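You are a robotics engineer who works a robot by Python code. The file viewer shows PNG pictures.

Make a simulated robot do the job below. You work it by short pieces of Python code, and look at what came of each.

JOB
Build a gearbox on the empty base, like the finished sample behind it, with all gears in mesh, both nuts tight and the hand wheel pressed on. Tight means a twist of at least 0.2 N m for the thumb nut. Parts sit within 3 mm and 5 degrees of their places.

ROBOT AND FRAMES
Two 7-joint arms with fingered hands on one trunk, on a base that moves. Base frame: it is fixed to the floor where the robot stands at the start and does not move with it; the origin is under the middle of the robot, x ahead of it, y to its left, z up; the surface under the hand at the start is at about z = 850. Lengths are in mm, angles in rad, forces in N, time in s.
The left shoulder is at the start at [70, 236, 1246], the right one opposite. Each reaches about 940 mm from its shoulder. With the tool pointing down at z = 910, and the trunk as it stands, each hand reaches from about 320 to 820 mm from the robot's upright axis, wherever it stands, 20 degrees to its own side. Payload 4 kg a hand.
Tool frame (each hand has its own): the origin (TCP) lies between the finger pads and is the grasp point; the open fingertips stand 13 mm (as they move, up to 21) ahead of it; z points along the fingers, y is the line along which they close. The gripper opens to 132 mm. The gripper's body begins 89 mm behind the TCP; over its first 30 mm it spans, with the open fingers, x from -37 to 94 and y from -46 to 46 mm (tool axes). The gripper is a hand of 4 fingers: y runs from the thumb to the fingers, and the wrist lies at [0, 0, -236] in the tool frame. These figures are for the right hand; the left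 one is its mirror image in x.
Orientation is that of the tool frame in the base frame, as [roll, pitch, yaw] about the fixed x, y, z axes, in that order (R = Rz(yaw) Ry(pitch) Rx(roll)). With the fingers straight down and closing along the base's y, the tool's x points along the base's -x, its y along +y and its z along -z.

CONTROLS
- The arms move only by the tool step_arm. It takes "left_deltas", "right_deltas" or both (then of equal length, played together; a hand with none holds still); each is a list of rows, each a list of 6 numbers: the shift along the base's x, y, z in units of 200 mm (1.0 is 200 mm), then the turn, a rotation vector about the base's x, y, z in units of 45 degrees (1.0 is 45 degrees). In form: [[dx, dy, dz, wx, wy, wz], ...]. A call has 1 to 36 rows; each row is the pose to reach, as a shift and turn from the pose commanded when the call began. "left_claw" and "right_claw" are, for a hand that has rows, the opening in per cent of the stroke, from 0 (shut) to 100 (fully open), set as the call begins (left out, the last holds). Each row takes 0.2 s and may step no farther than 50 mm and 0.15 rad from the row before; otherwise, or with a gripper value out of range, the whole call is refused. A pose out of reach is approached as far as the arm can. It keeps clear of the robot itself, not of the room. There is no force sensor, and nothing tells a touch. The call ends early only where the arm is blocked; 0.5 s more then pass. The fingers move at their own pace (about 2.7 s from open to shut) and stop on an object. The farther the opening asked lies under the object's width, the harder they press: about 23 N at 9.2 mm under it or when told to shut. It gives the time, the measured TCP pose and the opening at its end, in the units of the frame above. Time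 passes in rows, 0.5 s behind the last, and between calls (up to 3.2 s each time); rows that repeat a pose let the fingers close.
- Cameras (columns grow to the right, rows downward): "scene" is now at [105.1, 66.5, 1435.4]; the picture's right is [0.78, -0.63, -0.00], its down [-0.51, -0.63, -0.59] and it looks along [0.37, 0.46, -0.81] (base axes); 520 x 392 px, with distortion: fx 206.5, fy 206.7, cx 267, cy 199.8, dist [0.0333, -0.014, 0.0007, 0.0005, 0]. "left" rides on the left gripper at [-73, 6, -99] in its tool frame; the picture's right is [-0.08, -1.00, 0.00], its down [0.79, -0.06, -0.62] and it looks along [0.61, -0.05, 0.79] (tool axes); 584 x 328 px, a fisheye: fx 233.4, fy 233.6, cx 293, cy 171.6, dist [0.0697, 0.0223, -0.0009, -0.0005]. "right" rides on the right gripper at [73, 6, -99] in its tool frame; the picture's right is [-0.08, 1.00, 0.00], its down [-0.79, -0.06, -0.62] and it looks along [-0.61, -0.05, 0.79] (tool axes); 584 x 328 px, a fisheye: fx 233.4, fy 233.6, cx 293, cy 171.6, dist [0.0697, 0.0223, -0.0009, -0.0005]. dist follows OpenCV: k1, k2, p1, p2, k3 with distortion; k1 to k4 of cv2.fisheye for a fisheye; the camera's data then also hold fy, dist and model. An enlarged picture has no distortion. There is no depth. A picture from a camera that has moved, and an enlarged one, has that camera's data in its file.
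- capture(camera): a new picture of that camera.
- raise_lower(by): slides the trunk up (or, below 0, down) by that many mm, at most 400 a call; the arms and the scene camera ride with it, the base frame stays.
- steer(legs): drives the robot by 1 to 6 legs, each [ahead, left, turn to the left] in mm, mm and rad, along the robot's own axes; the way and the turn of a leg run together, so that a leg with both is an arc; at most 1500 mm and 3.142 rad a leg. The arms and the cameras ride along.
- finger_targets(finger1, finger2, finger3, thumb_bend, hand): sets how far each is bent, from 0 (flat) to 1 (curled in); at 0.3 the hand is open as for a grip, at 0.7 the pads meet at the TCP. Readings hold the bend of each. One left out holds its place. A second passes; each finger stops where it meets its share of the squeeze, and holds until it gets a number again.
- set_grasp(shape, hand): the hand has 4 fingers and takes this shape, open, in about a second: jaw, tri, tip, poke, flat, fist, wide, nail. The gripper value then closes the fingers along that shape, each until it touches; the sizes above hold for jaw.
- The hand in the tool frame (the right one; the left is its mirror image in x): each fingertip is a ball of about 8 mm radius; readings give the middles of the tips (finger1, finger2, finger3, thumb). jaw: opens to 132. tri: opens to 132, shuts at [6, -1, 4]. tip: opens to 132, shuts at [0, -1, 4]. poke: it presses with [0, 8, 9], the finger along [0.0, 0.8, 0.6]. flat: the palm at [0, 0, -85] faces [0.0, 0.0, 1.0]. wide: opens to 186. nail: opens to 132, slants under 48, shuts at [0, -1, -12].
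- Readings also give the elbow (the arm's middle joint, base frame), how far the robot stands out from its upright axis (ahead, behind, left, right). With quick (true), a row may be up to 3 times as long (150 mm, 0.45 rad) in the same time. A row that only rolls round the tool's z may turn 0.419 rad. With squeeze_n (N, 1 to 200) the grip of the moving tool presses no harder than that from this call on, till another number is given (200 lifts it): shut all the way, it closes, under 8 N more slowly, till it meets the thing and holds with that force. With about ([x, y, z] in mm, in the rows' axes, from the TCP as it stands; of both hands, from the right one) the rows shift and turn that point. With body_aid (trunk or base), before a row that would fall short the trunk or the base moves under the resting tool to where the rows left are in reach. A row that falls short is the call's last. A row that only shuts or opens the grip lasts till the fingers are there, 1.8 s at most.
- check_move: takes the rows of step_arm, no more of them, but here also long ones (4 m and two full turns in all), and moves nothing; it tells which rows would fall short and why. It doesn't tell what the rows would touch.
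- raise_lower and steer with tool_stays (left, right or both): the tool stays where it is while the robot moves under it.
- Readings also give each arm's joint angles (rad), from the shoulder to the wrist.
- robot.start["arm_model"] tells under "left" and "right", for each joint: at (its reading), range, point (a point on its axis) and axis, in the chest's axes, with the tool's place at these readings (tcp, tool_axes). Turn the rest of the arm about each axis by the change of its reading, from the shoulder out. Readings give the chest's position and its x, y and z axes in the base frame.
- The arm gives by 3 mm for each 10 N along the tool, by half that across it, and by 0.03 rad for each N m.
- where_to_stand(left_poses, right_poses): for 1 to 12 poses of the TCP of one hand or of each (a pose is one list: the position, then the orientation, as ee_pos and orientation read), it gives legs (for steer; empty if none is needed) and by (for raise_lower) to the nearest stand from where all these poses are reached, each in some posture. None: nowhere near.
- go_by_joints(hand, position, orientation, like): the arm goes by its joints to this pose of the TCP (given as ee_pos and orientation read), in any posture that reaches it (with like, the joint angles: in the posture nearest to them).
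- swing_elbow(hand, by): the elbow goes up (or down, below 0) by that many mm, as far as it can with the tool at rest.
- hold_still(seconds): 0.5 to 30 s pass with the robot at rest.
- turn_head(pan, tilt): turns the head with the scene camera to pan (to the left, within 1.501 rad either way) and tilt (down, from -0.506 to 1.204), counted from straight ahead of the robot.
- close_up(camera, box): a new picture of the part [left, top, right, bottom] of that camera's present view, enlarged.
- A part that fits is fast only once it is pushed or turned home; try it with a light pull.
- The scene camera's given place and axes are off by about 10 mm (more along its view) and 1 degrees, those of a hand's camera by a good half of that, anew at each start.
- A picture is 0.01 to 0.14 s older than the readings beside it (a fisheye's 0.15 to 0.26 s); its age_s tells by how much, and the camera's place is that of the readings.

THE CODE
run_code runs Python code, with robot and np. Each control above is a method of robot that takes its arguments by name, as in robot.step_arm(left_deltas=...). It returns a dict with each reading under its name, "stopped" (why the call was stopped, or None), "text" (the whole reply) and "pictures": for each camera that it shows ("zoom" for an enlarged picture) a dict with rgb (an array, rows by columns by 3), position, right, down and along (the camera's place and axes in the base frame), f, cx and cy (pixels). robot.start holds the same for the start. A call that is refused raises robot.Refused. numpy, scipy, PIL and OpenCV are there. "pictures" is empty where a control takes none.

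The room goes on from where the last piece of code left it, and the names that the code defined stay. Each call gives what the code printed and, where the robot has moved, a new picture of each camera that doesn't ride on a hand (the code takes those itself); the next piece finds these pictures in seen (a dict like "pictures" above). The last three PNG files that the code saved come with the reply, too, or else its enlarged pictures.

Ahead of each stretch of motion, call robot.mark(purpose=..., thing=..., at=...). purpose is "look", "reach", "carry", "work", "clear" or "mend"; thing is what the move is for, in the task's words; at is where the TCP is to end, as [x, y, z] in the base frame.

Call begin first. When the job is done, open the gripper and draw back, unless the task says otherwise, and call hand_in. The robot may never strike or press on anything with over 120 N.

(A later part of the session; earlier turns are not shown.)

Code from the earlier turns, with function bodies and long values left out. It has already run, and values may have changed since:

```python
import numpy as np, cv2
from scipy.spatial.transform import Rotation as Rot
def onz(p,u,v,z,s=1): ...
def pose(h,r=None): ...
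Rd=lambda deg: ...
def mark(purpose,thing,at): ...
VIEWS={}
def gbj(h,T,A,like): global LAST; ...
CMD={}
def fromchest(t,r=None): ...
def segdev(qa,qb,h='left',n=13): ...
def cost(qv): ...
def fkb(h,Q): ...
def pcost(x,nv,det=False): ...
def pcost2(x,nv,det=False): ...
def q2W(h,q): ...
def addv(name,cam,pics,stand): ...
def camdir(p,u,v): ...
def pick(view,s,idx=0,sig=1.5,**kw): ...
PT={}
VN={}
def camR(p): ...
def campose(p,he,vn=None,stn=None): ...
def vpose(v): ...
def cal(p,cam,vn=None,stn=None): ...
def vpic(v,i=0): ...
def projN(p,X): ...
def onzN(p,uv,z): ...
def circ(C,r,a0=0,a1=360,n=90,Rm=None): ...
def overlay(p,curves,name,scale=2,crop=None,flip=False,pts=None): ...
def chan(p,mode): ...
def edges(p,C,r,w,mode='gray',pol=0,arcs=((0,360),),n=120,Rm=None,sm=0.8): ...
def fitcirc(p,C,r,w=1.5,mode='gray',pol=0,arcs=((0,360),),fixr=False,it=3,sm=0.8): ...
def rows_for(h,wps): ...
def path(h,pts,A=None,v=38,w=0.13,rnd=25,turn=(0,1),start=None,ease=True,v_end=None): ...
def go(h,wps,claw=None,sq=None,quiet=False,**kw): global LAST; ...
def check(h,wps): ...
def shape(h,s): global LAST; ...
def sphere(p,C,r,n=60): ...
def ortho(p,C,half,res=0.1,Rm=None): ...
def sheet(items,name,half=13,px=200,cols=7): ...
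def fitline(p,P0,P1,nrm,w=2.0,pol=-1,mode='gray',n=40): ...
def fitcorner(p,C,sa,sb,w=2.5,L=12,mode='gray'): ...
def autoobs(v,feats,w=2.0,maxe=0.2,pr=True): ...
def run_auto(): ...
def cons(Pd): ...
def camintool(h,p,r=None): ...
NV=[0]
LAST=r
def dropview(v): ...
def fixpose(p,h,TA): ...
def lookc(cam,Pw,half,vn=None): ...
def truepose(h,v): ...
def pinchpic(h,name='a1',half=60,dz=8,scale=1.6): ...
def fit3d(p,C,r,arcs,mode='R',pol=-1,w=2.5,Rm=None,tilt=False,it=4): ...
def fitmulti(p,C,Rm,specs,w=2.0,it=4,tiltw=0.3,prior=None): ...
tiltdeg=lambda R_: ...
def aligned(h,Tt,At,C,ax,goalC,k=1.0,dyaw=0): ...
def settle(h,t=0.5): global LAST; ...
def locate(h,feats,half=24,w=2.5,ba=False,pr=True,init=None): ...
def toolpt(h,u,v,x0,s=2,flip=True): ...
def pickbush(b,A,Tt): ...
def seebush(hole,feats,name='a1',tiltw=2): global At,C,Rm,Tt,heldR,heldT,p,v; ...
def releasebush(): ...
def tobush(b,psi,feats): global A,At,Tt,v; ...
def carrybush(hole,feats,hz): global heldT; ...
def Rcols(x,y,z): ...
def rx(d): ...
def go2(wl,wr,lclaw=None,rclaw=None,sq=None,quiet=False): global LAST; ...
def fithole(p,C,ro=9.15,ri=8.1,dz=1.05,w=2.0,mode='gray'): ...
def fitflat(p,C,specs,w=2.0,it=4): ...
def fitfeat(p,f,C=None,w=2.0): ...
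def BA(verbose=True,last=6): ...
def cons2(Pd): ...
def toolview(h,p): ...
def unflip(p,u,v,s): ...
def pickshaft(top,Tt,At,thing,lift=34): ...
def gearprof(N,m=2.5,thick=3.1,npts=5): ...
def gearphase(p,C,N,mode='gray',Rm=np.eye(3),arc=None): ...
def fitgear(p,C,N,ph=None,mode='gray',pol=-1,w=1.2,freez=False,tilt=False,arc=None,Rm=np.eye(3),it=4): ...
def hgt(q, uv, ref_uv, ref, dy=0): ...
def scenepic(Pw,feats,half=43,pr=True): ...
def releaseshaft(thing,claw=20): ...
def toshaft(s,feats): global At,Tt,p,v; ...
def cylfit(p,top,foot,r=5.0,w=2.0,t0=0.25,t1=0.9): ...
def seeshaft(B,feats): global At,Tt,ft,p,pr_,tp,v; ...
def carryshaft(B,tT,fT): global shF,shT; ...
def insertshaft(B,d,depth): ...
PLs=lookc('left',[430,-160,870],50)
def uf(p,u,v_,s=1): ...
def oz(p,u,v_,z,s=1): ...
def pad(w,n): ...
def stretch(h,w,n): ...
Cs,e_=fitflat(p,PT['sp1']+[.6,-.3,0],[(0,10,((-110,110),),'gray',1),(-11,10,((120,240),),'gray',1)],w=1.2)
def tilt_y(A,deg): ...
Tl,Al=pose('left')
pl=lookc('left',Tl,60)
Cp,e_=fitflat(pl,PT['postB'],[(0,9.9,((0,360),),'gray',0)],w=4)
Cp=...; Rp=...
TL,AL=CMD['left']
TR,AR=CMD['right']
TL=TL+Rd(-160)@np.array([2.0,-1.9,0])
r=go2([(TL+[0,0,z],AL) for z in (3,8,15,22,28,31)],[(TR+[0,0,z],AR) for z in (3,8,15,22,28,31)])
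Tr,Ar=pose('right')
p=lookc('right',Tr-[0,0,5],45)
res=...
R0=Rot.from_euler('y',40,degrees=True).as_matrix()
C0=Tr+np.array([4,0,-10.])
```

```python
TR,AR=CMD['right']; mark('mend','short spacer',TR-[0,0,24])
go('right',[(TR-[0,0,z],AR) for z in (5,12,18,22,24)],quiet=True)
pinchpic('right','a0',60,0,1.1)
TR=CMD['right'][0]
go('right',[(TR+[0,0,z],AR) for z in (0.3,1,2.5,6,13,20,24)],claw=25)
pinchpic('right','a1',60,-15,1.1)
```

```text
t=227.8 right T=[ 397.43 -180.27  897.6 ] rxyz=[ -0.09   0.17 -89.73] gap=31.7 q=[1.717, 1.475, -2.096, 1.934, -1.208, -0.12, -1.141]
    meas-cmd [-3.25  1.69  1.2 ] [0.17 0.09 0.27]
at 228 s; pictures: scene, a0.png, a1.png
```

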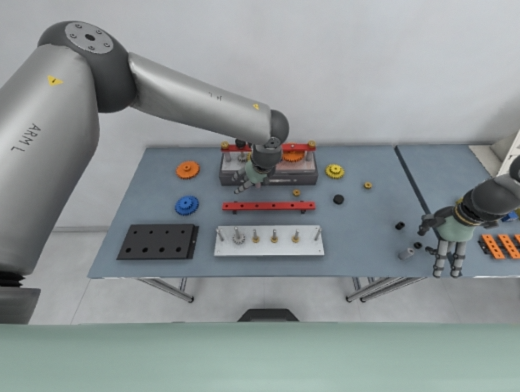

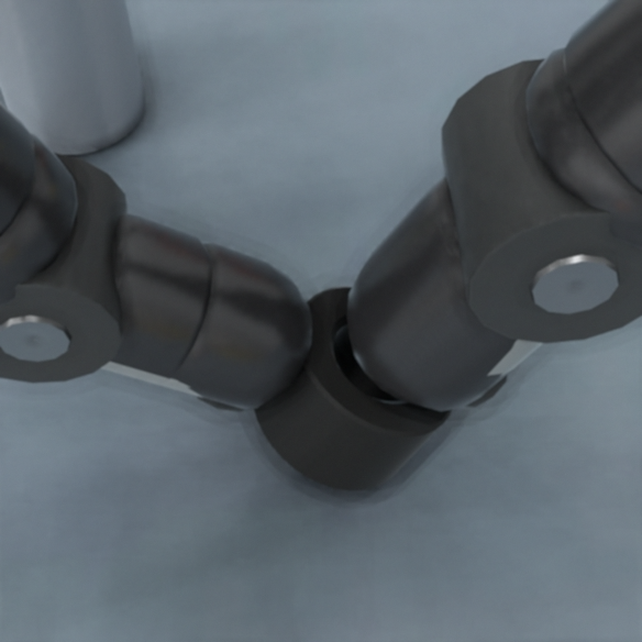

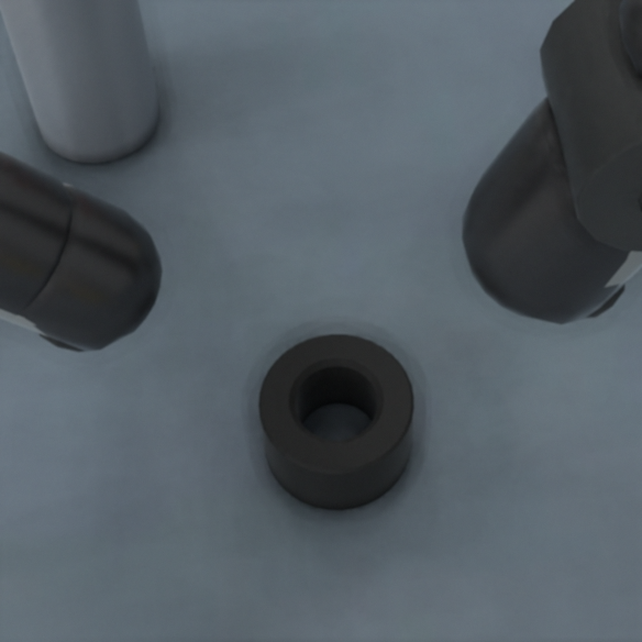

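```python
shape('right','nail')
vR,TtR,AtR=locate('right',['cFR','cBR','yel'])
p=lookc('right',PT['sp1'],40,VN[vR])
Cs,e_=fitflat(p,PT['sp1']+[1,0,0],[(0,10,((-110,110),),'gray',1),(-11,10,((120,240),),'gray',1)],w=3); print('sp1',Cs,e_)
overlay(p,[circ(Cs,10),circ(Cs-[0,0,11],10)],'a0',1.2,flip=True)
Tl,Al=pose('left'); pl=lookc('left',Tl-[0,0,10],45)
C0=Tl+Al@np.array([0,0,4.5])+[0,0,11]
Cp,e_=fitflat(pl,C0,[(0,9.9,((-70,70),),'gray',0)],w=3)
Cp,Rp,res,E=fitmulti(pl,Cp,np.eye(3),[(0,9.85,((-60,60),),'gray',0),(-54,9.9,((125,235),),'gray',0),(0,5.1,((0,360),),'gray',1)],w=2,tiltw=0.3); print(Cp,Rp[:,2],res)
pT=Al.T@(Cp-Tl); pAx=Al.T@Rp[:,2]; print(pT,pAx)
overlay(pl,[circ(Cp,10,Rm=Rp),circ(Cp-54*Rp[:,2],10,Rm=Rp),circ(Cp,5.1,Rm=Rp)],'a1',1.6,flip=True)
```

```text
[[23.0, 101.7, -11.8], [0.2, 72.6, 5.5], [-22.6, 102.3, -11.5], [0.3, -72.5, 5.1]] [0.01, 0.3, 0.01, 0.32] 132.0
Traceback (most recent call last):
  File "code127", line 3, in <module>
    vR,TtR,AtR=locate('right',['cFR','cBR','yel'])
               ~~~~~~^^^^^^^^^^^^^^^^^^^^^^^^^^^^^
  File "code53", line 21, in locate
    for ww in (w,1.5,1.2): clear(); autoobs(v,feats,ww,pr=False); sc=solve()
                                    ~~~~~~~^^^^^^^^^^^^^^^^^^^^^
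  File "code30", line 39, in autoobs
    p=best(v,PT[f],12 if f[0] in 'cbhB' else 7)
TypeError: 'NoneType' object is not callable
at 229 s; pictures: scene, 1076_zoom.png, 1078_zoom.png, 1080_zoom.png
```

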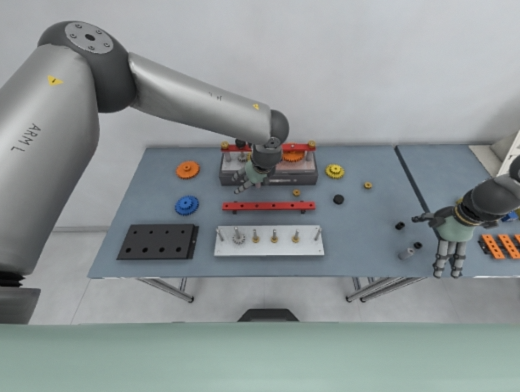

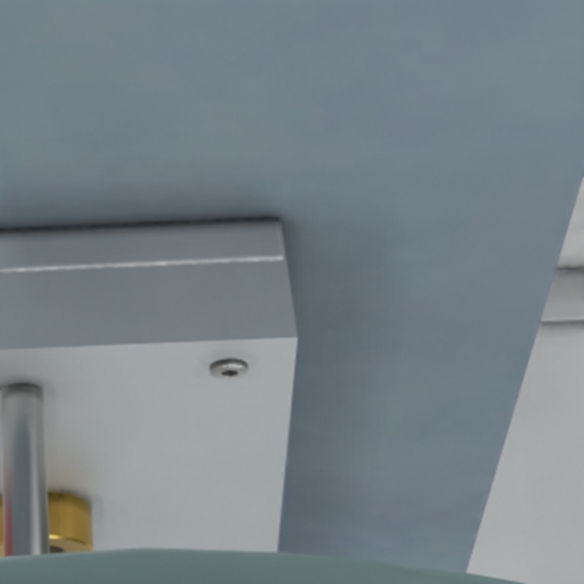

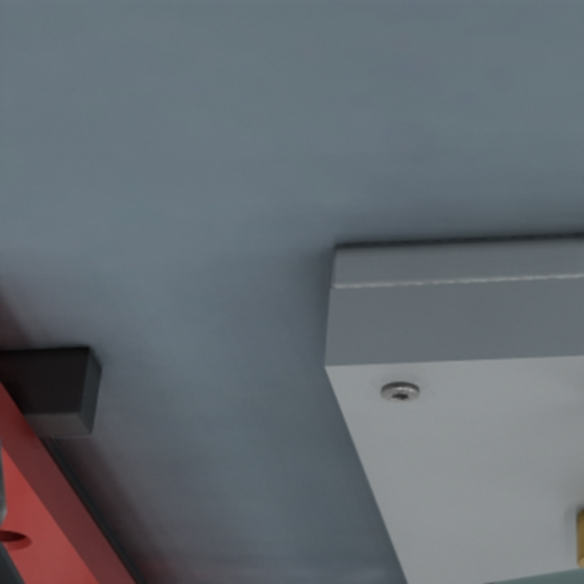

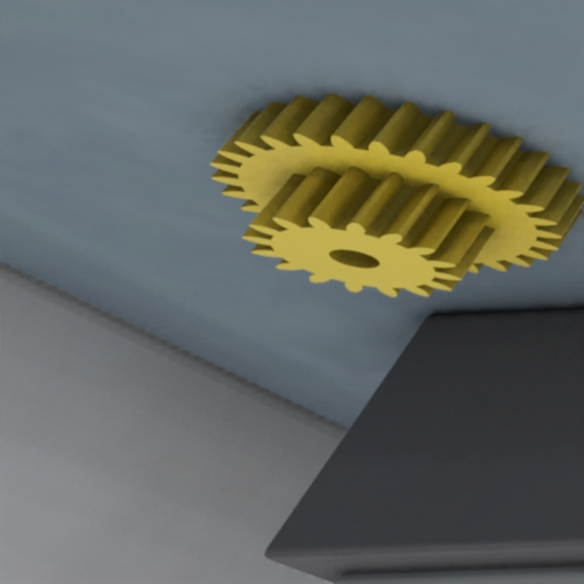

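```python
def best(v,X,margin=15):
    b=None
    for i,raw in enumerate(VIEWS[v]['pics']):
        p=vpic(v,i); q=np.array(X)-p['position']
        if q@p['along']<=0: continue
        u,w=projN(p,X)[0]; H,W=p['rgb'].shape[:2]; m=margin*p['f']/(q@p['along'])
        if m<u<W-m and m<w<H-m and p['rgb'][int(w),int(u)].any() and (b is None or p['f']>b['f']): b=p
    return b
dropview('R'+str(NV[0]).zfill(2)+'v')
vR,TtR,AtR=locate('right',['cFR','cBR','yel'])
p=lookc('right',PT['sp1'],40,VN[vR])
Cs,e_=fitflat(p,PT['sp1']+[1,0,0],[(0,10,((-110,110),),'gray',1),(-11,10,((120,240),),'gray',1)],w=3); print('sp1',Cs,e_)
overlay(p,[circ(Cs,10),circ(Cs-[0,0,11],10)],'a0',1.2,flip=True)
Tl,Al=pose('left'); pl=lookc('left',Tl-[0,0,10],45)
C0=Tl+Al@np.array([0,0,4.5])+[0,0,11]
Cp,e_=fitflat(pl,C0,[(0,9.9,((-70,70),),'gray',0)],w=3)
Cp,Rp,res,E=fitmulti(pl,Cp,np.eye(3),[(0,9.85,((-60,60),),'gray',0),(-54,9.9,((125,235),),'gray',0),(0,5.1,((0,360),),'gray',1)],w=2,tiltw=0.3); print(Cp,Rp[:,2],res)
pT=Al.T@(Cp-Tl); pAx=Al.T@Rp[:,2]; print(pT,pAx)
overlay(pl,[circ(Cp,10,Rm=Rp),circ(Cp-54*Rp[:,2],10,Rm=Rp),circ(Cp,5.1,Rm=Rp)],'a1',1.6,flip=True)
```

```text
R50v cFR:0.0,-0.1/0.11 cBR:-0.0,0.1/0.12 yel:-0.0,-0.0/0.08
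R50v VN [ 3.74 -0.87  1.64] [-0.07  0.02  0.01] true [ 401.17 -181.4   898.95] [ -0.11   0.1  -89.72] true-cmd [0.49 0.56 2.55]
sp1 [ 401.61 -182.45  862.5 ] 0.08229700569752296
[622.07 330.82 938.94] [-0.01  0.02  1.  ] [(-0.06, 0.14), (0.04, 0.23), (0.02, 0.03)]
[-7.59  1.22 -8.22] [-0.41  0.02 -0.91]
at 229 s; pictures: a0.png, a1.png
```

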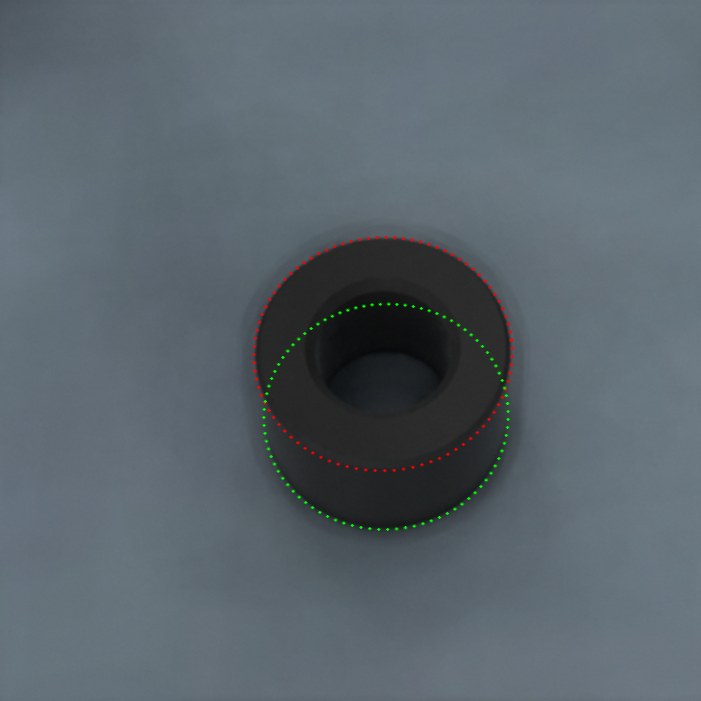

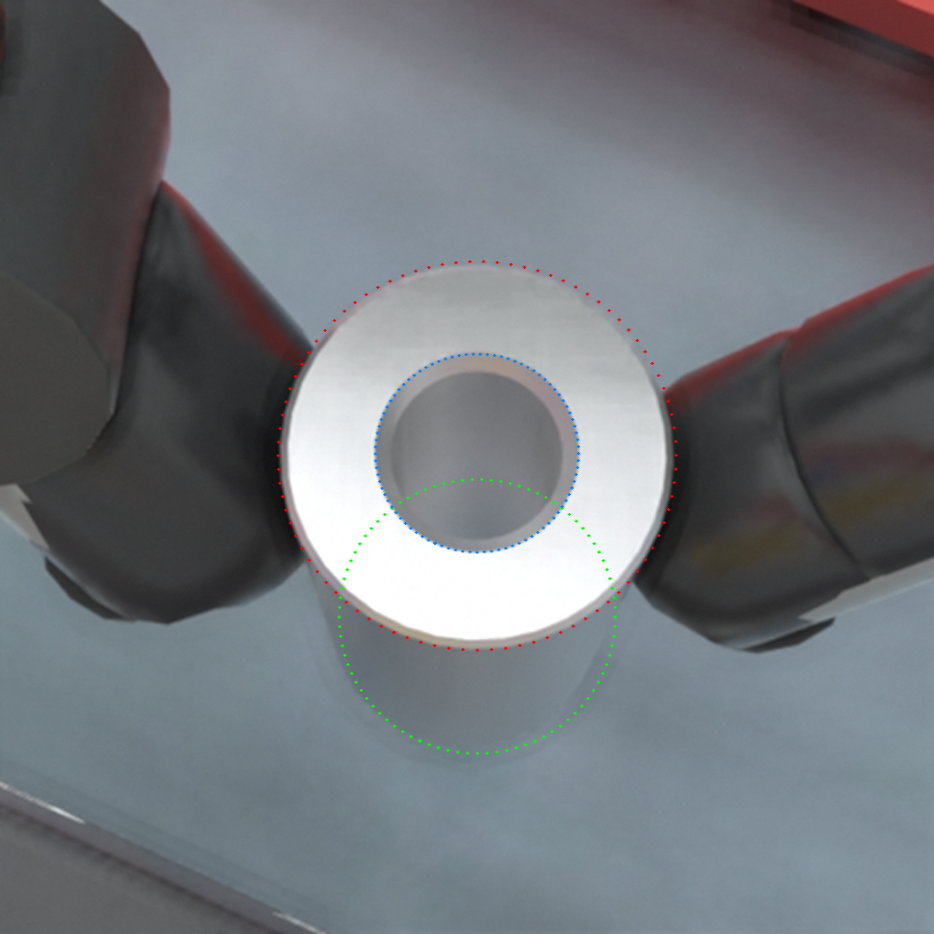

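```python
PT['sp1']=Cs.copy(); PT['stL']=np.array([415.5,441.8,941.]); PT['stR']=np.array([415.5,141.8,941.])
pT=np.array([-6.9,1.1,-7.4]); pAx/=np.linalg.norm(pAx)
def upright(A,axT):
    ax=A@axT; ax=ax/np.linalg.norm(ax); rv=np.cross(ax,[0,0,1.]); s_=np.linalg.norm(rv)
    return Rot.from_rotvec(rv/max(s_,1e-9)*np.arcsin(s_)).as_matrix()@A
AL=upright(Rot.from_euler('z',70,degrees=True).as_matrix()@CMD['left'][1],pAx)
gL=PT['stL']+[0,0,7+54.5]-AL@pT-[0.3,0.2,0.5]
wl=path('left',[[595,345,975],[490,440,gL[2]+4],gL],AL,v=32,rnd=35,turn=(0.2,0.85))
dR=CMD['right'][0]-TtR; gR=np.array([Cs[0]-0.5,Cs[1],866])+dR; TR,AR=CMD['right']; n=len(wl)
wr=[(np.r_[TR[:2]+(gR-TR)[:2]*min(1,(i+1)/6),TR[2]+(gR-TR)[2]*(lambda u:u*u*(3-2*u))(np.clip((i+1-(n-8))/7,0,1))],AR) for i in range(n)]
print(n,check('left',wl)); mark('carry','post',gL)
go2(wl,wr,rclaw=24,quiet=True); settle('left')
vL,TtL,AtL=locate('left',['cFL','cBL','r1','r2','B2','blue'])
vR,TtR,AtR=locate('right',['cFR','cBR','yel'])
pinchpic('left','a0',60,-25,1.4); pinchpic('right','a1',60,0,1.4); print(LAST['right_fingertips'])
```

```text
15 every row is in reach
left fingertips at the last pose, as now bent (base frame): [[114.0, 559.0, 1001.0], [179.0, 567.0, 988.0], [126.0, 519.0, 983.0], [209.0, 580.0, 989.0]]
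t=232.7 left T=[415.54 438.7  993.8 ] rxyz=[ -1.47  24.24 -90.82] gap=17.0 q=[2.033, 0.063, -2.22, 2.075, -1.236, 0.283, 0.246]
    meas-cmd [-0.56  0.34  1.41]
L51v cFL:-0.1,0.1/0.02 cBL:-0.3,-0.0/0.01 r1:0.0,-0.3/0.04 r2:0.2,0.2/0.09 B2:0.1,-0.0/0.02 blue:0.0,-0.1/0.02
L51v VN [-0.15 -0.13 -0.28] [ 0.13 -0.08 -0.03] true [415.54 438.85 993.46] [ -1.38  24.36 -90.81] true-cmd [-0.55  0.49  1.06]
R52v cFR:none cBR:none yel:-0.0,0.0/0.14
R52v VN [-0.73  0.75 -0.29] [-0.    0.01  0.02] true [ 397.54 -179.27  864.81] [ -0.1    0.17 -89.71] true-cmd [-3.08  3.74  1.36]
[[23.1, 101.6, -11.0], [-0.1, 23.8, -11.4], [-23.5, 101.9, -11.2], [-0.3, -26.3, -12.1]]
at 233 s; pictures: scene, a0.png, a1.png
```

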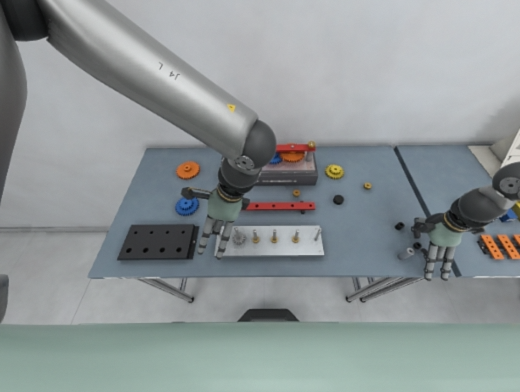

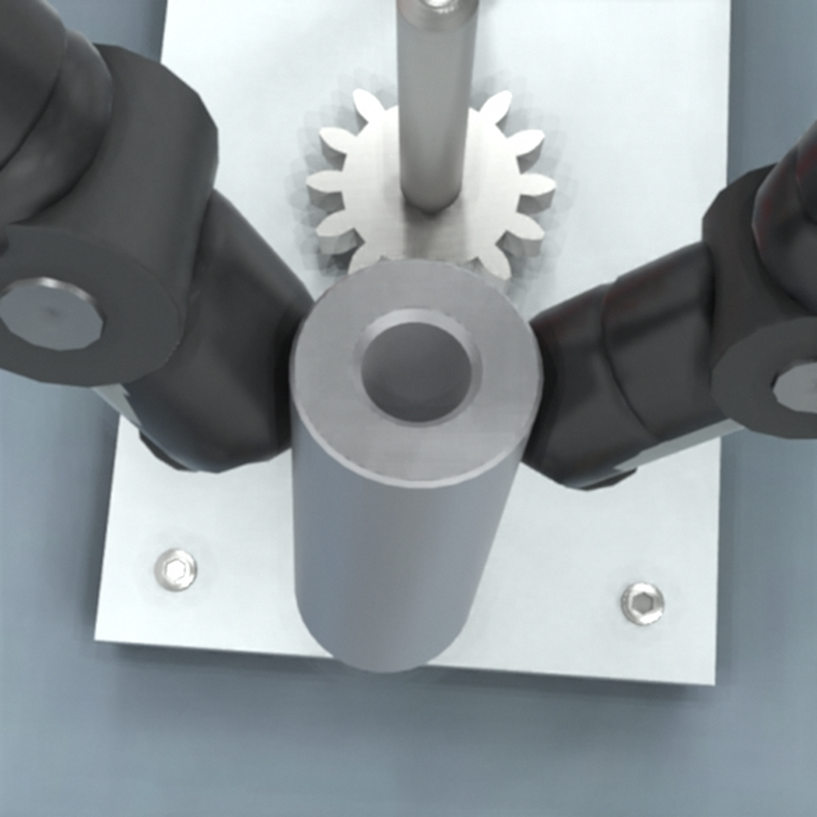

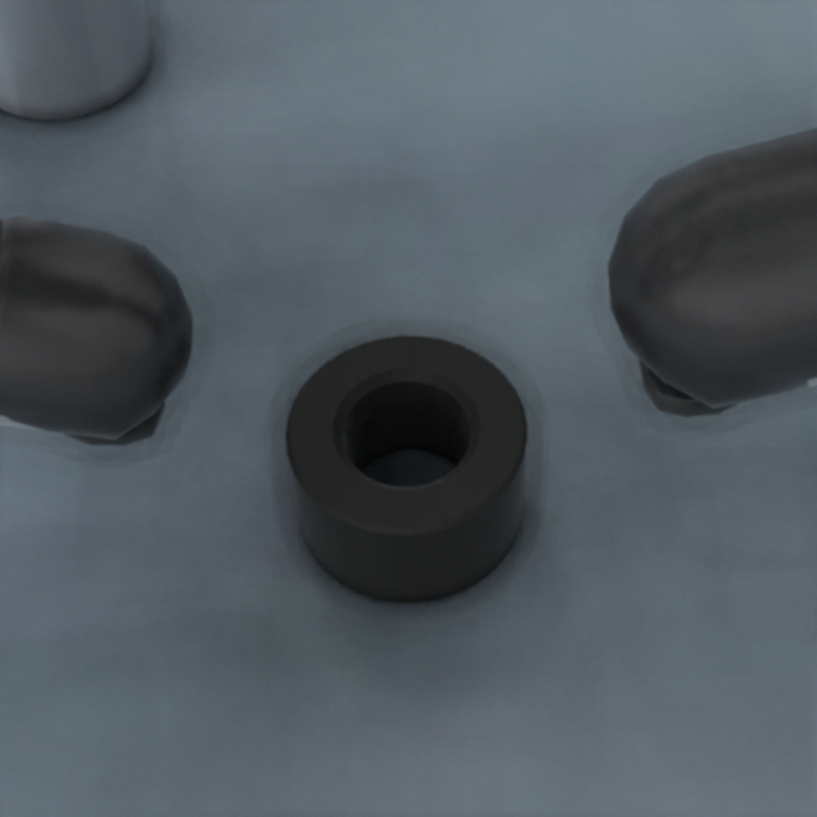

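```python
dropview(vR)
pl=lookc('left',TtL-[0,0,15],50,VN[vL])
C0=TtL+AtL@pT
for rv in ([.15,-.08],[.2,-.1]):
    R0=Rot.from_rotvec([*rv,0]).as_matrix()
    Cp,Rp,res,E=fitmulti(pl,C0,R0,[(0,9.85,((-60,60),),'gray',0),(-54,9.9,((115,245),),'gray',0),(0,5.1,((0,360),),'gray',1)],w=3,tiltw=0.1,it=6); print(Cp,Rp[:,2],res,'foot',Cp-54.5*Rp[:,2])
overlay(pl,[circ(Cp,10,Rm=Rp),circ(Cp-54*Rp[:,2],10,Rm=Rp),circ(Cp,5.1,Rm=Rp),circ(PT['stL'],4),circ([415.5,441.8,869.7],4)],'a1',1.6,flip=True)
ps=lookc('scene',[415,442,945],24); overlay(ps,[circ(PT['stL'],4),circ(Cp-54.5*Rp[:,2],10,Rm=Rp)],'a2',1.8)
```

```text
[414.59 440.85 996.86] [-0.12 -0.18  0.98] [(0.01, 0.19), (0.02, 0.28), (-0.02, 0.17)] foot [421.03 450.71 943.64]
[ 414.45  441.71 1000.85] [-0.05 -0.26  0.96] [(-0.03, 0.14), (-0.0, 0.08), (0.04, 0.2)] foot [417.06 455.79 948.27]
at 233 s; pictures: a1.png, a2.png
```

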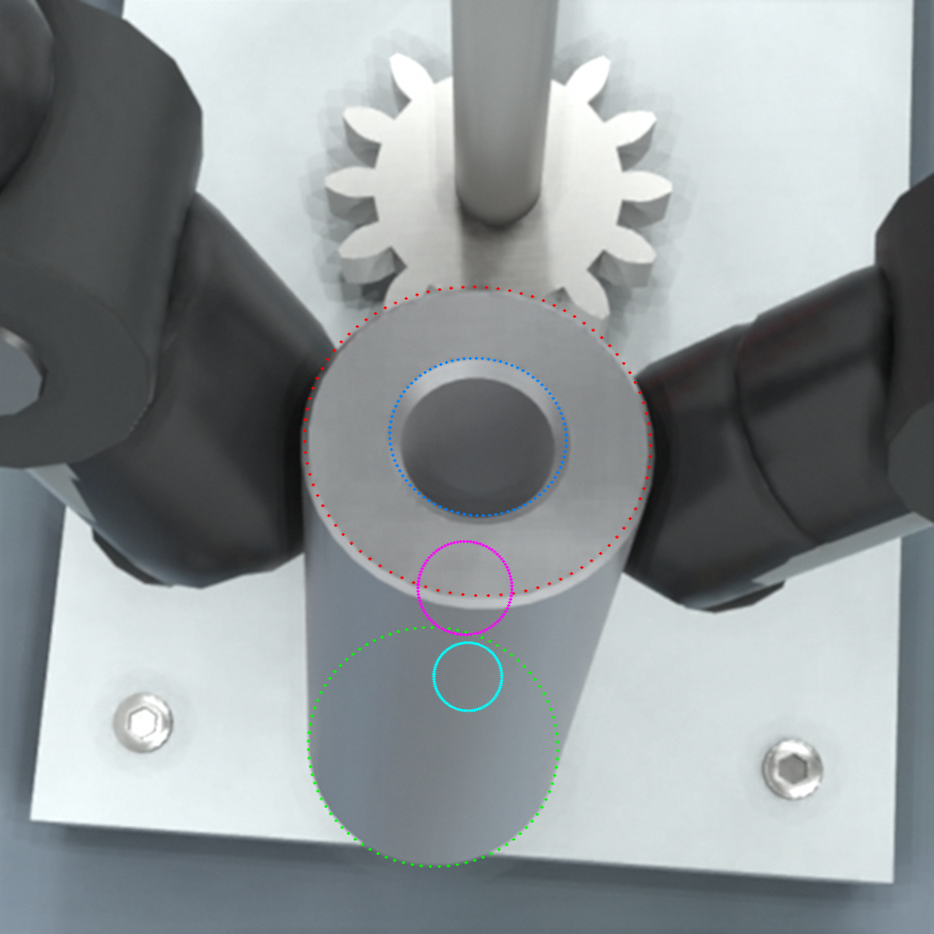

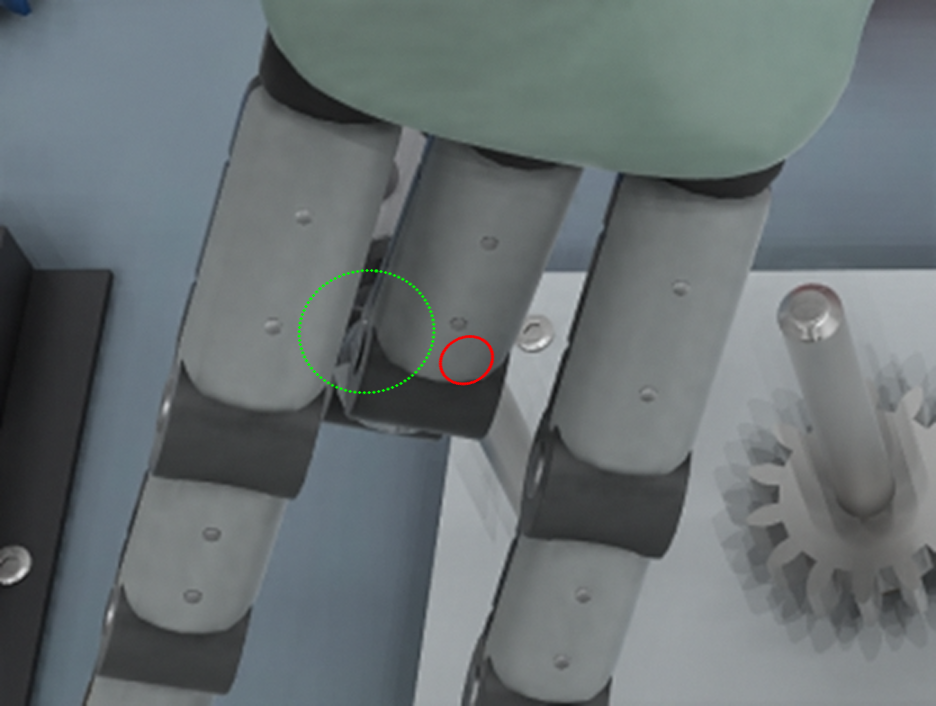

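```python
for z in (941,946,950,954): print(z,oz(PLs,469,637,z,1.5))
pr2=lookc('scene',[415,142,930],24); 
ref=onz(pr2,*projN(pr2,[415.5,141.8,869.7])[0],869.7)
overlay(pr2,[circ([415.5,141.8,z],4) for z in (869.7,941,950,955)]+[circ([*PT['B4'][:2],938.5],2.5),circ(PT['B4'],11)],'a1',1.8)
```

```text
941 [414.37 123.58 941.  ]
946 [414.43 131.91 946.  ]
950 [414.47 138.58 950.  ]
954 [414.51 145.24 954.  ]
at 233 s; pictures: a1.png
```

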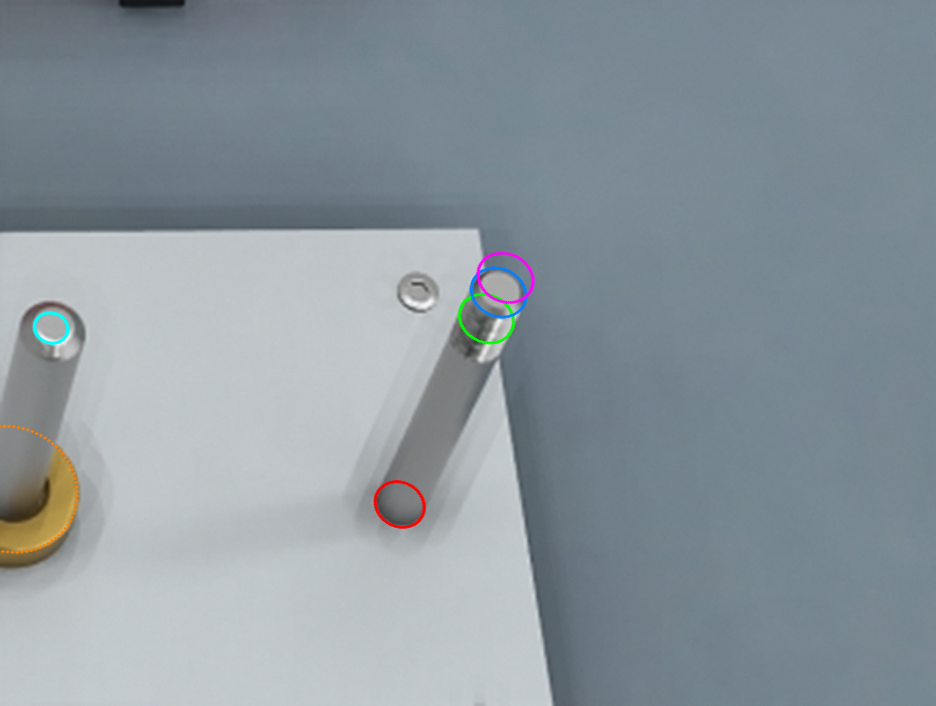

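```python
PT['stL'][2]=PT['stR'][2]=952.0
foot=Cp-54.5*Rp[:,2]
gL,AL=aligned('left',TtL,AtL,foot,Rp[:,2],PT['stL']+[0,0.8,8],k=0.9)
mark('mend','post',gL); T0=CMD['left'][0]
go('left',path('left',[T0+[0,0.5,13],gL],AL,v=8,w=0.07,rnd=4,turn=(0.55,1)),quiet=True); settle('left')
vL,TtL,AtL=locate('left',['cFL','cBL','r1','r2','blue'])
pl=lookc('left',TtL-[0,0,15],50,VN[vL])
C0=TtL+AtL@np.array([-3.5,1.1,-8]); print(C0)
Cp,Rp,res,E=fitmulti(pl,C0,np.eye(3),[(0,9.85,((-60,60),),'gray',0),(-54,9.9,((115,245),),'gray',0),(0,5.1,((0,360),),'gray',1)],w=3,tiltw=0.1,it=6); print(Cp,Rp[:,2],res,'foot',Cp-54.5*Rp[:,2])
overlay(pl,[circ(Cp,10,Rm=Rp),circ(Cp-54*Rp[:,2],10,Rm=Rp),circ(Cp,5.1,Rm=Rp),circ(PT['stL'],4),circ([415.5,441.8,869.7],4)],'a1',1.6,flip=True)
Tr,Ar=pose('right'); p=lookc('right',PT['sp1'],45)
Cs,Rs,res,E=fitmulti(p,Tr+[1.5,0,-3],np.eye(3),[(0,9.9,((-110,110),),'gray',1),(-10.8,9.9,((120,240),),'gray',1)],w=3,tiltw=50,it=6); print('spacer top - TCP',Cs-Tr,res)
overlay(p,[circ(Cs,10),circ(Cs-[0,0,11],10)],'a2',1.2,flip=True)
```

```text
t=235.4 left T=[ 415.81  438.57 1005.8 ] rxyz=[ -3.59  11.   -91.33] gap=17.0 q=[2.07, 0.305, -2.192, 2.168, -1.124, 0.246, 0.138]
    meas-cmd [-0.76  2.4  -1.05]
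L53v cFL:0.0,0.1/0.01 cBL:-0.2,-0.0/0.01 r1:-0.0,-0.2/0.03 r2:0.2,0.1/0.09 blue:none
L53v VN [-0.14 -1.3  -0.61] [ 0.03  0.08 -0.11] true [ 415.39  437.32 1005.17] [ -3.67  11.02 -91.46] true-cmd [-1.18  1.15 -1.68]
[ 414.85  439.23 1013.74]
[ 416.11  457.25 1046.15] [0.02 0.14 0.99] [(0.06, 0.29), (-0.01, 0.21), (-0.05, 0.22)] foot [415.18 449.65 992.19]
spacer top - TCP [-0.5  -1.53 -2.07] [(-0.01, 0.04), (0.0, 0.08)]
at 235 s; pictures: scene, a1.png, a2.png
```

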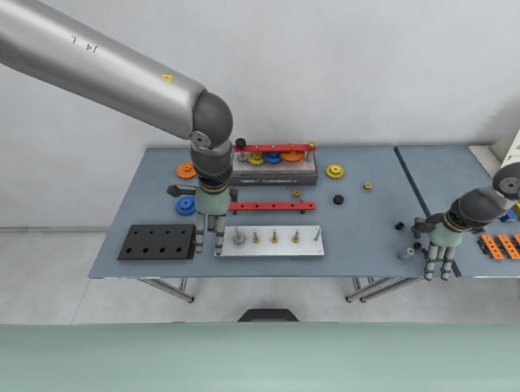

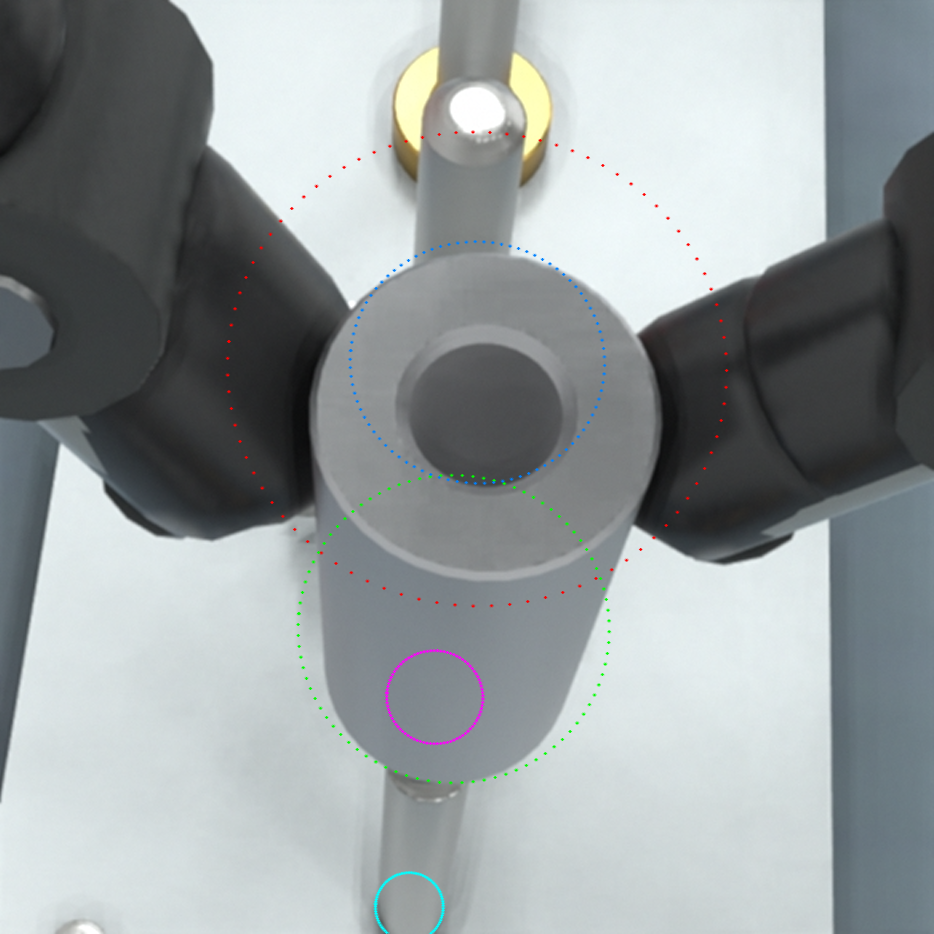

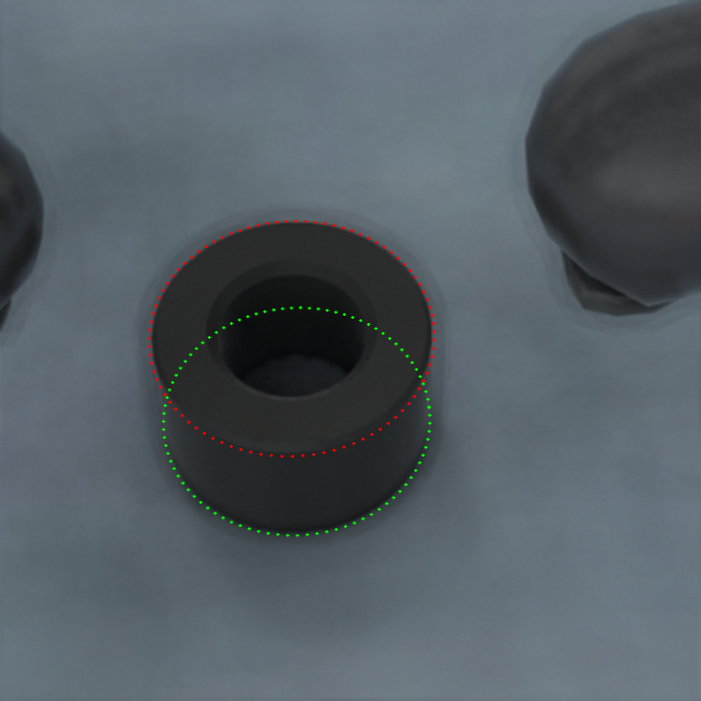

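```python
def fitpost(p,C0,R0,zp):
    for w in (2,1):
        C0,R0,res,E=fitmulti(p,C0,R0,[(-0.5,10,((-45,45),),'gray',0),(-54,10,((120,240),),'gray',0),(0,5.15,((-80,80),),'gray',0),(0,9.5,((120,240),),'gray',1)],w=w,tiltw=0.1,it=4,prior=(zp,0.3))
    return C0,R0,res
C0=oz(pl,487,412,1013.5,1.6); F0=oz(pl,444,668,959.5,1.6); print(C0,F0)
ax=(C0-F0)/np.linalg.norm(C0-F0); R0=Rot.from_rotvec(np.cross([0,0,1],ax)).as_matrix()
Cp,Rp,res=fitpost(pl,C0,R0,1013.3); foot=Cp-54.5*Rp[:,2]; print(Cp,Rp[:,2],res,'foot',foot)
overlay(pl,[circ(Cp,9.5,Rm=Rp),circ(Cp-54*Rp[:,2],10,Rm=Rp),circ(Cp,5.15,Rm=Rp),circ(PT['stL'],4),circ([415.5,441.8,869.7],4),circ([415.5,441.8,932],4)],'a1',1.6,flip=True)
t_,f_,rr,n=cylfit(pl,[415.5,441.8,925],[415.5,441.8,869.7],r=4,w=1.5,t0=0.2,t1=0.9); print('stud',t_,f_,rr,n)
```

```text
[ 414.59  444.22 1013.5 ] [415.01 441.75 959.5 ]
[ 414.55  441.47 1006.21] [-0.    0.04  1.  ] [(0.0, 0.24), (0.0, 0.08), (-0.05, 0.16), (0.0, 0.12)] foot [414.66 439.03 951.76]
stud [415.5 441.8 925. ] [414.94 441.82 869.7 ] 3.9625000000000004 30
at 235 s; pictures: a1.png
```

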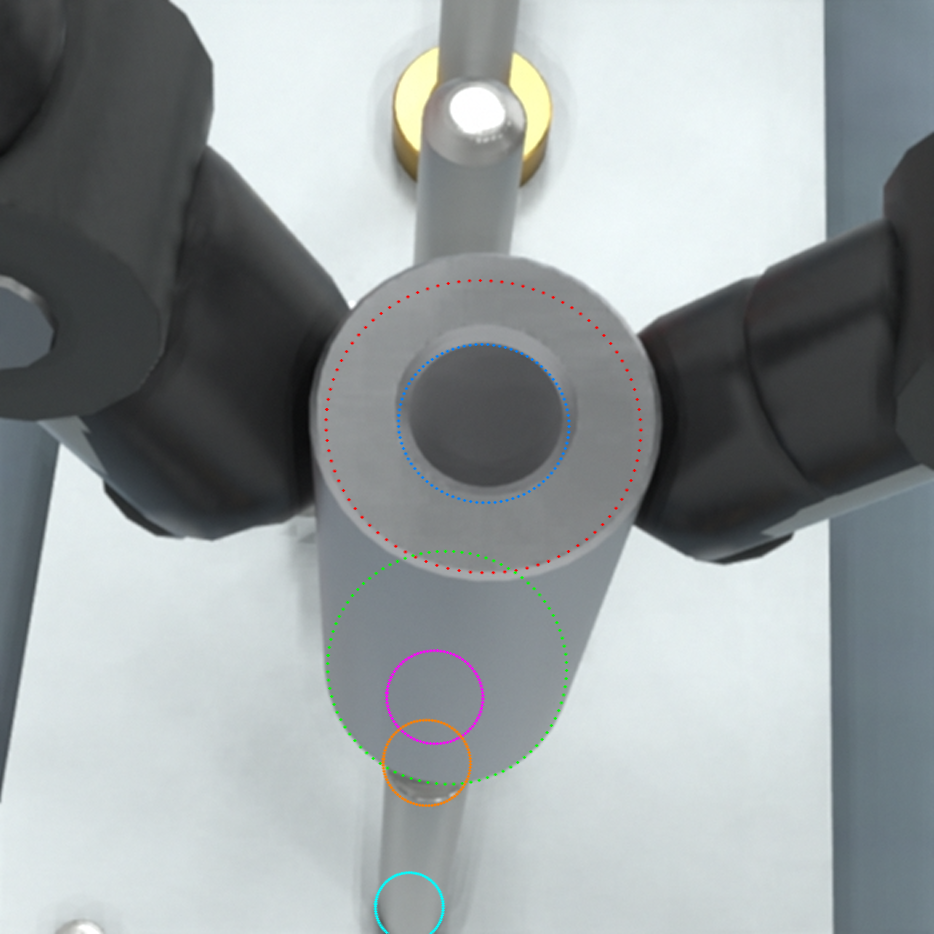

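```python
ax=(C0-F0)/np.linalg.norm(C0-F0)
g1,A1=aligned('left',TtL,AtL,F0,ax,[415.4,441.8,956.0],k=1.0)
wl=path('left',[g1],A1,v=6,w=0.03)+[(g1-[0,0,z],A1) for z in (2.5,5,8,12,18,26,36,47,58,68,76,82,85,86.3)]
TR,AR=CMD['right']; gR=TR+[-0.5,-1.5,-13.6]
wr=pad([(TR+[-0.5,-1.5,-z],AR) for z in (1.5,4,7,10,12,13.2,13.6)],len(wl))
mark('work','post',wl[-1][0]); r=go2(wl,wr)
pinchpic('left','a0',60,-15,1.4); pinchpic('right','a1',60,8,1.4); print(LAST['right_fingertips'])
```

```text
t=238.9 left T=[417.71 435.28 917.7 ] rxyz=[ -4.27  13.52 -91.45] gap=14.9 q=[1.836, 0.218, -2.253, 2.019, -1.127, 0.082, 0.113]
t=238.9 right T=[ 398.54 -182.65  850.6 ] rxyz=[ -0.09   0.17 -89.73] gap=32.7 q=[1.602, 1.412, -2.15, 1.854, -1.038, -0.143, -1.173]
    meas-cmd [0.39 1.14 0.9 ] [-1.58  1.86  0.75]
[[23.1, 101.6, -11.0], [-0.1, 23.8, -11.4], [-23.5, 101.9, -11.2], [-0.3, -26.3, -12.1]]
at 239 s; pictures: scene, a0.png, a1.png
```

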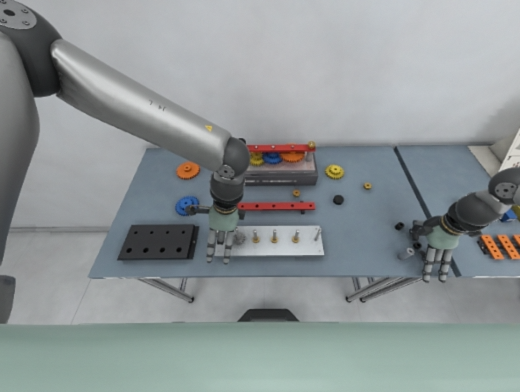

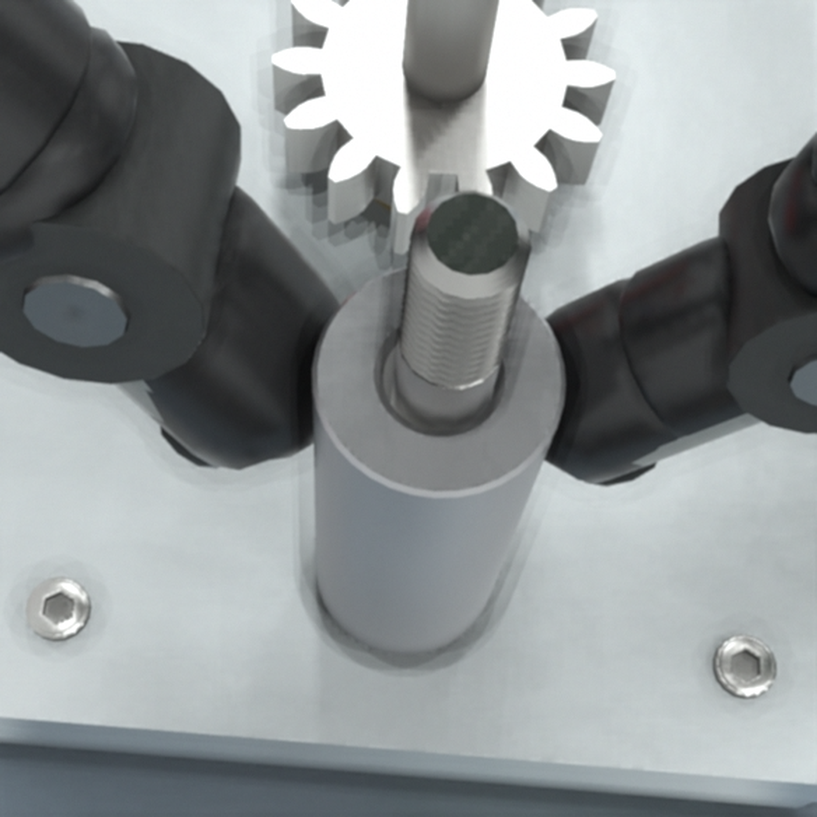

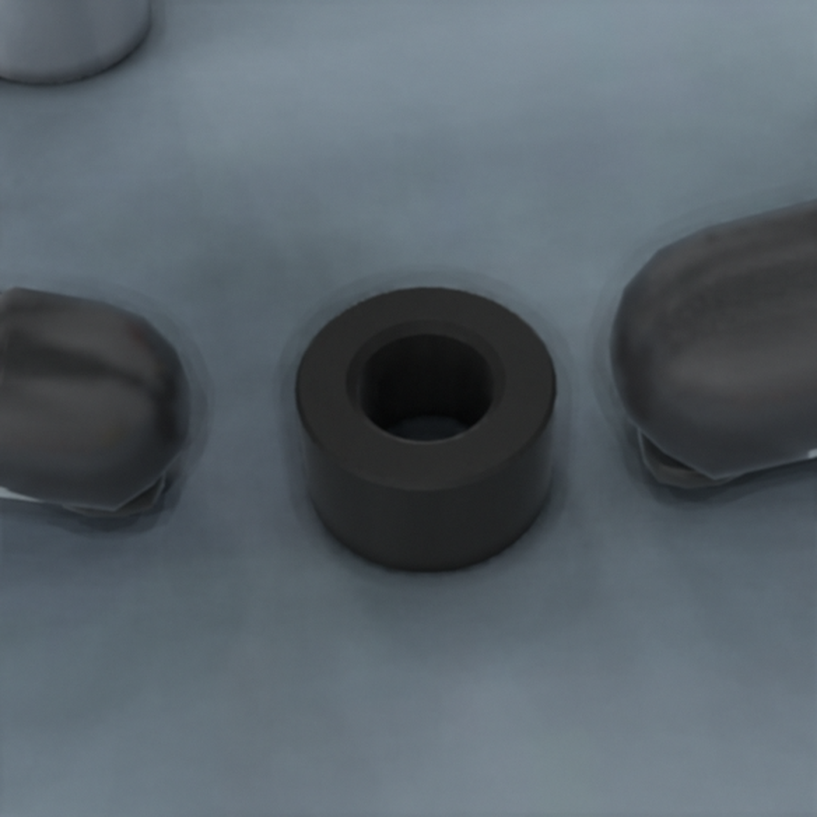

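```python
TL,AL=CMD['left']; TR,AR=CMD['right']
AR=Rot.from_euler('y',-1.5,degrees=True).as_matrix()@AR; TR=TR+[2.0,0,-2.0]
mark('reach','short spacer',TR)
go2([(TL-[0,0,.5],AL),(TL-[0,0,.5],AL)],[(TR,AR),(TR,AR)],lclaw=30,quiet=True)
r=go('right',[(TR,AR)]*5,claw=0,sq=6); print(r['right_fingertips'])
pinchpic('right','a0',60,8,1.4)
mark('carry','short spacer',TR+[0,0,30])
r=go('right',[(TR+[0,0,z],AR) for z in (3,8,15,23,29,32)]); print(r['right_fingertips'])
pinchpic('right','a1',60,8,1.4)
```

```text
t=241.8 right T=[ 396.07 -180.85  851.2 ] rxyz=[  0.95   0.11 -89.79] gap=13.5 q=[1.597, 1.426, -2.152, 1.868, -1.019, -0.157, -1.18]
    meas-cmd [-6.06  3.66  3.35] [0.11 0.55 0.21]
[[21.8, 91.7, -3.5], [1.0, 12.7, -11.5], [-22.2, 92.7, -4.2], [0.3, -18.6, -12.1]]
t=243.4 right T=[ 400.84 -183.15  880.9 ] rxyz=[  1.35   0.23 -89.85] gap=13.5 q=[1.649, 1.471, -2.096, 1.911, -1.119, -0.147, -1.171]
    meas-cmd [-1.28  1.35  1.05] [0.23 0.15 0.15]
[[22.9, 77.5, 3.9], [1.0, 12.7, -11.5], [-23.3, 77.2, 3.8], [0.3, -18.6, -12.1]]
at 243 s; pictures: scene, a0.png, a1.png
```

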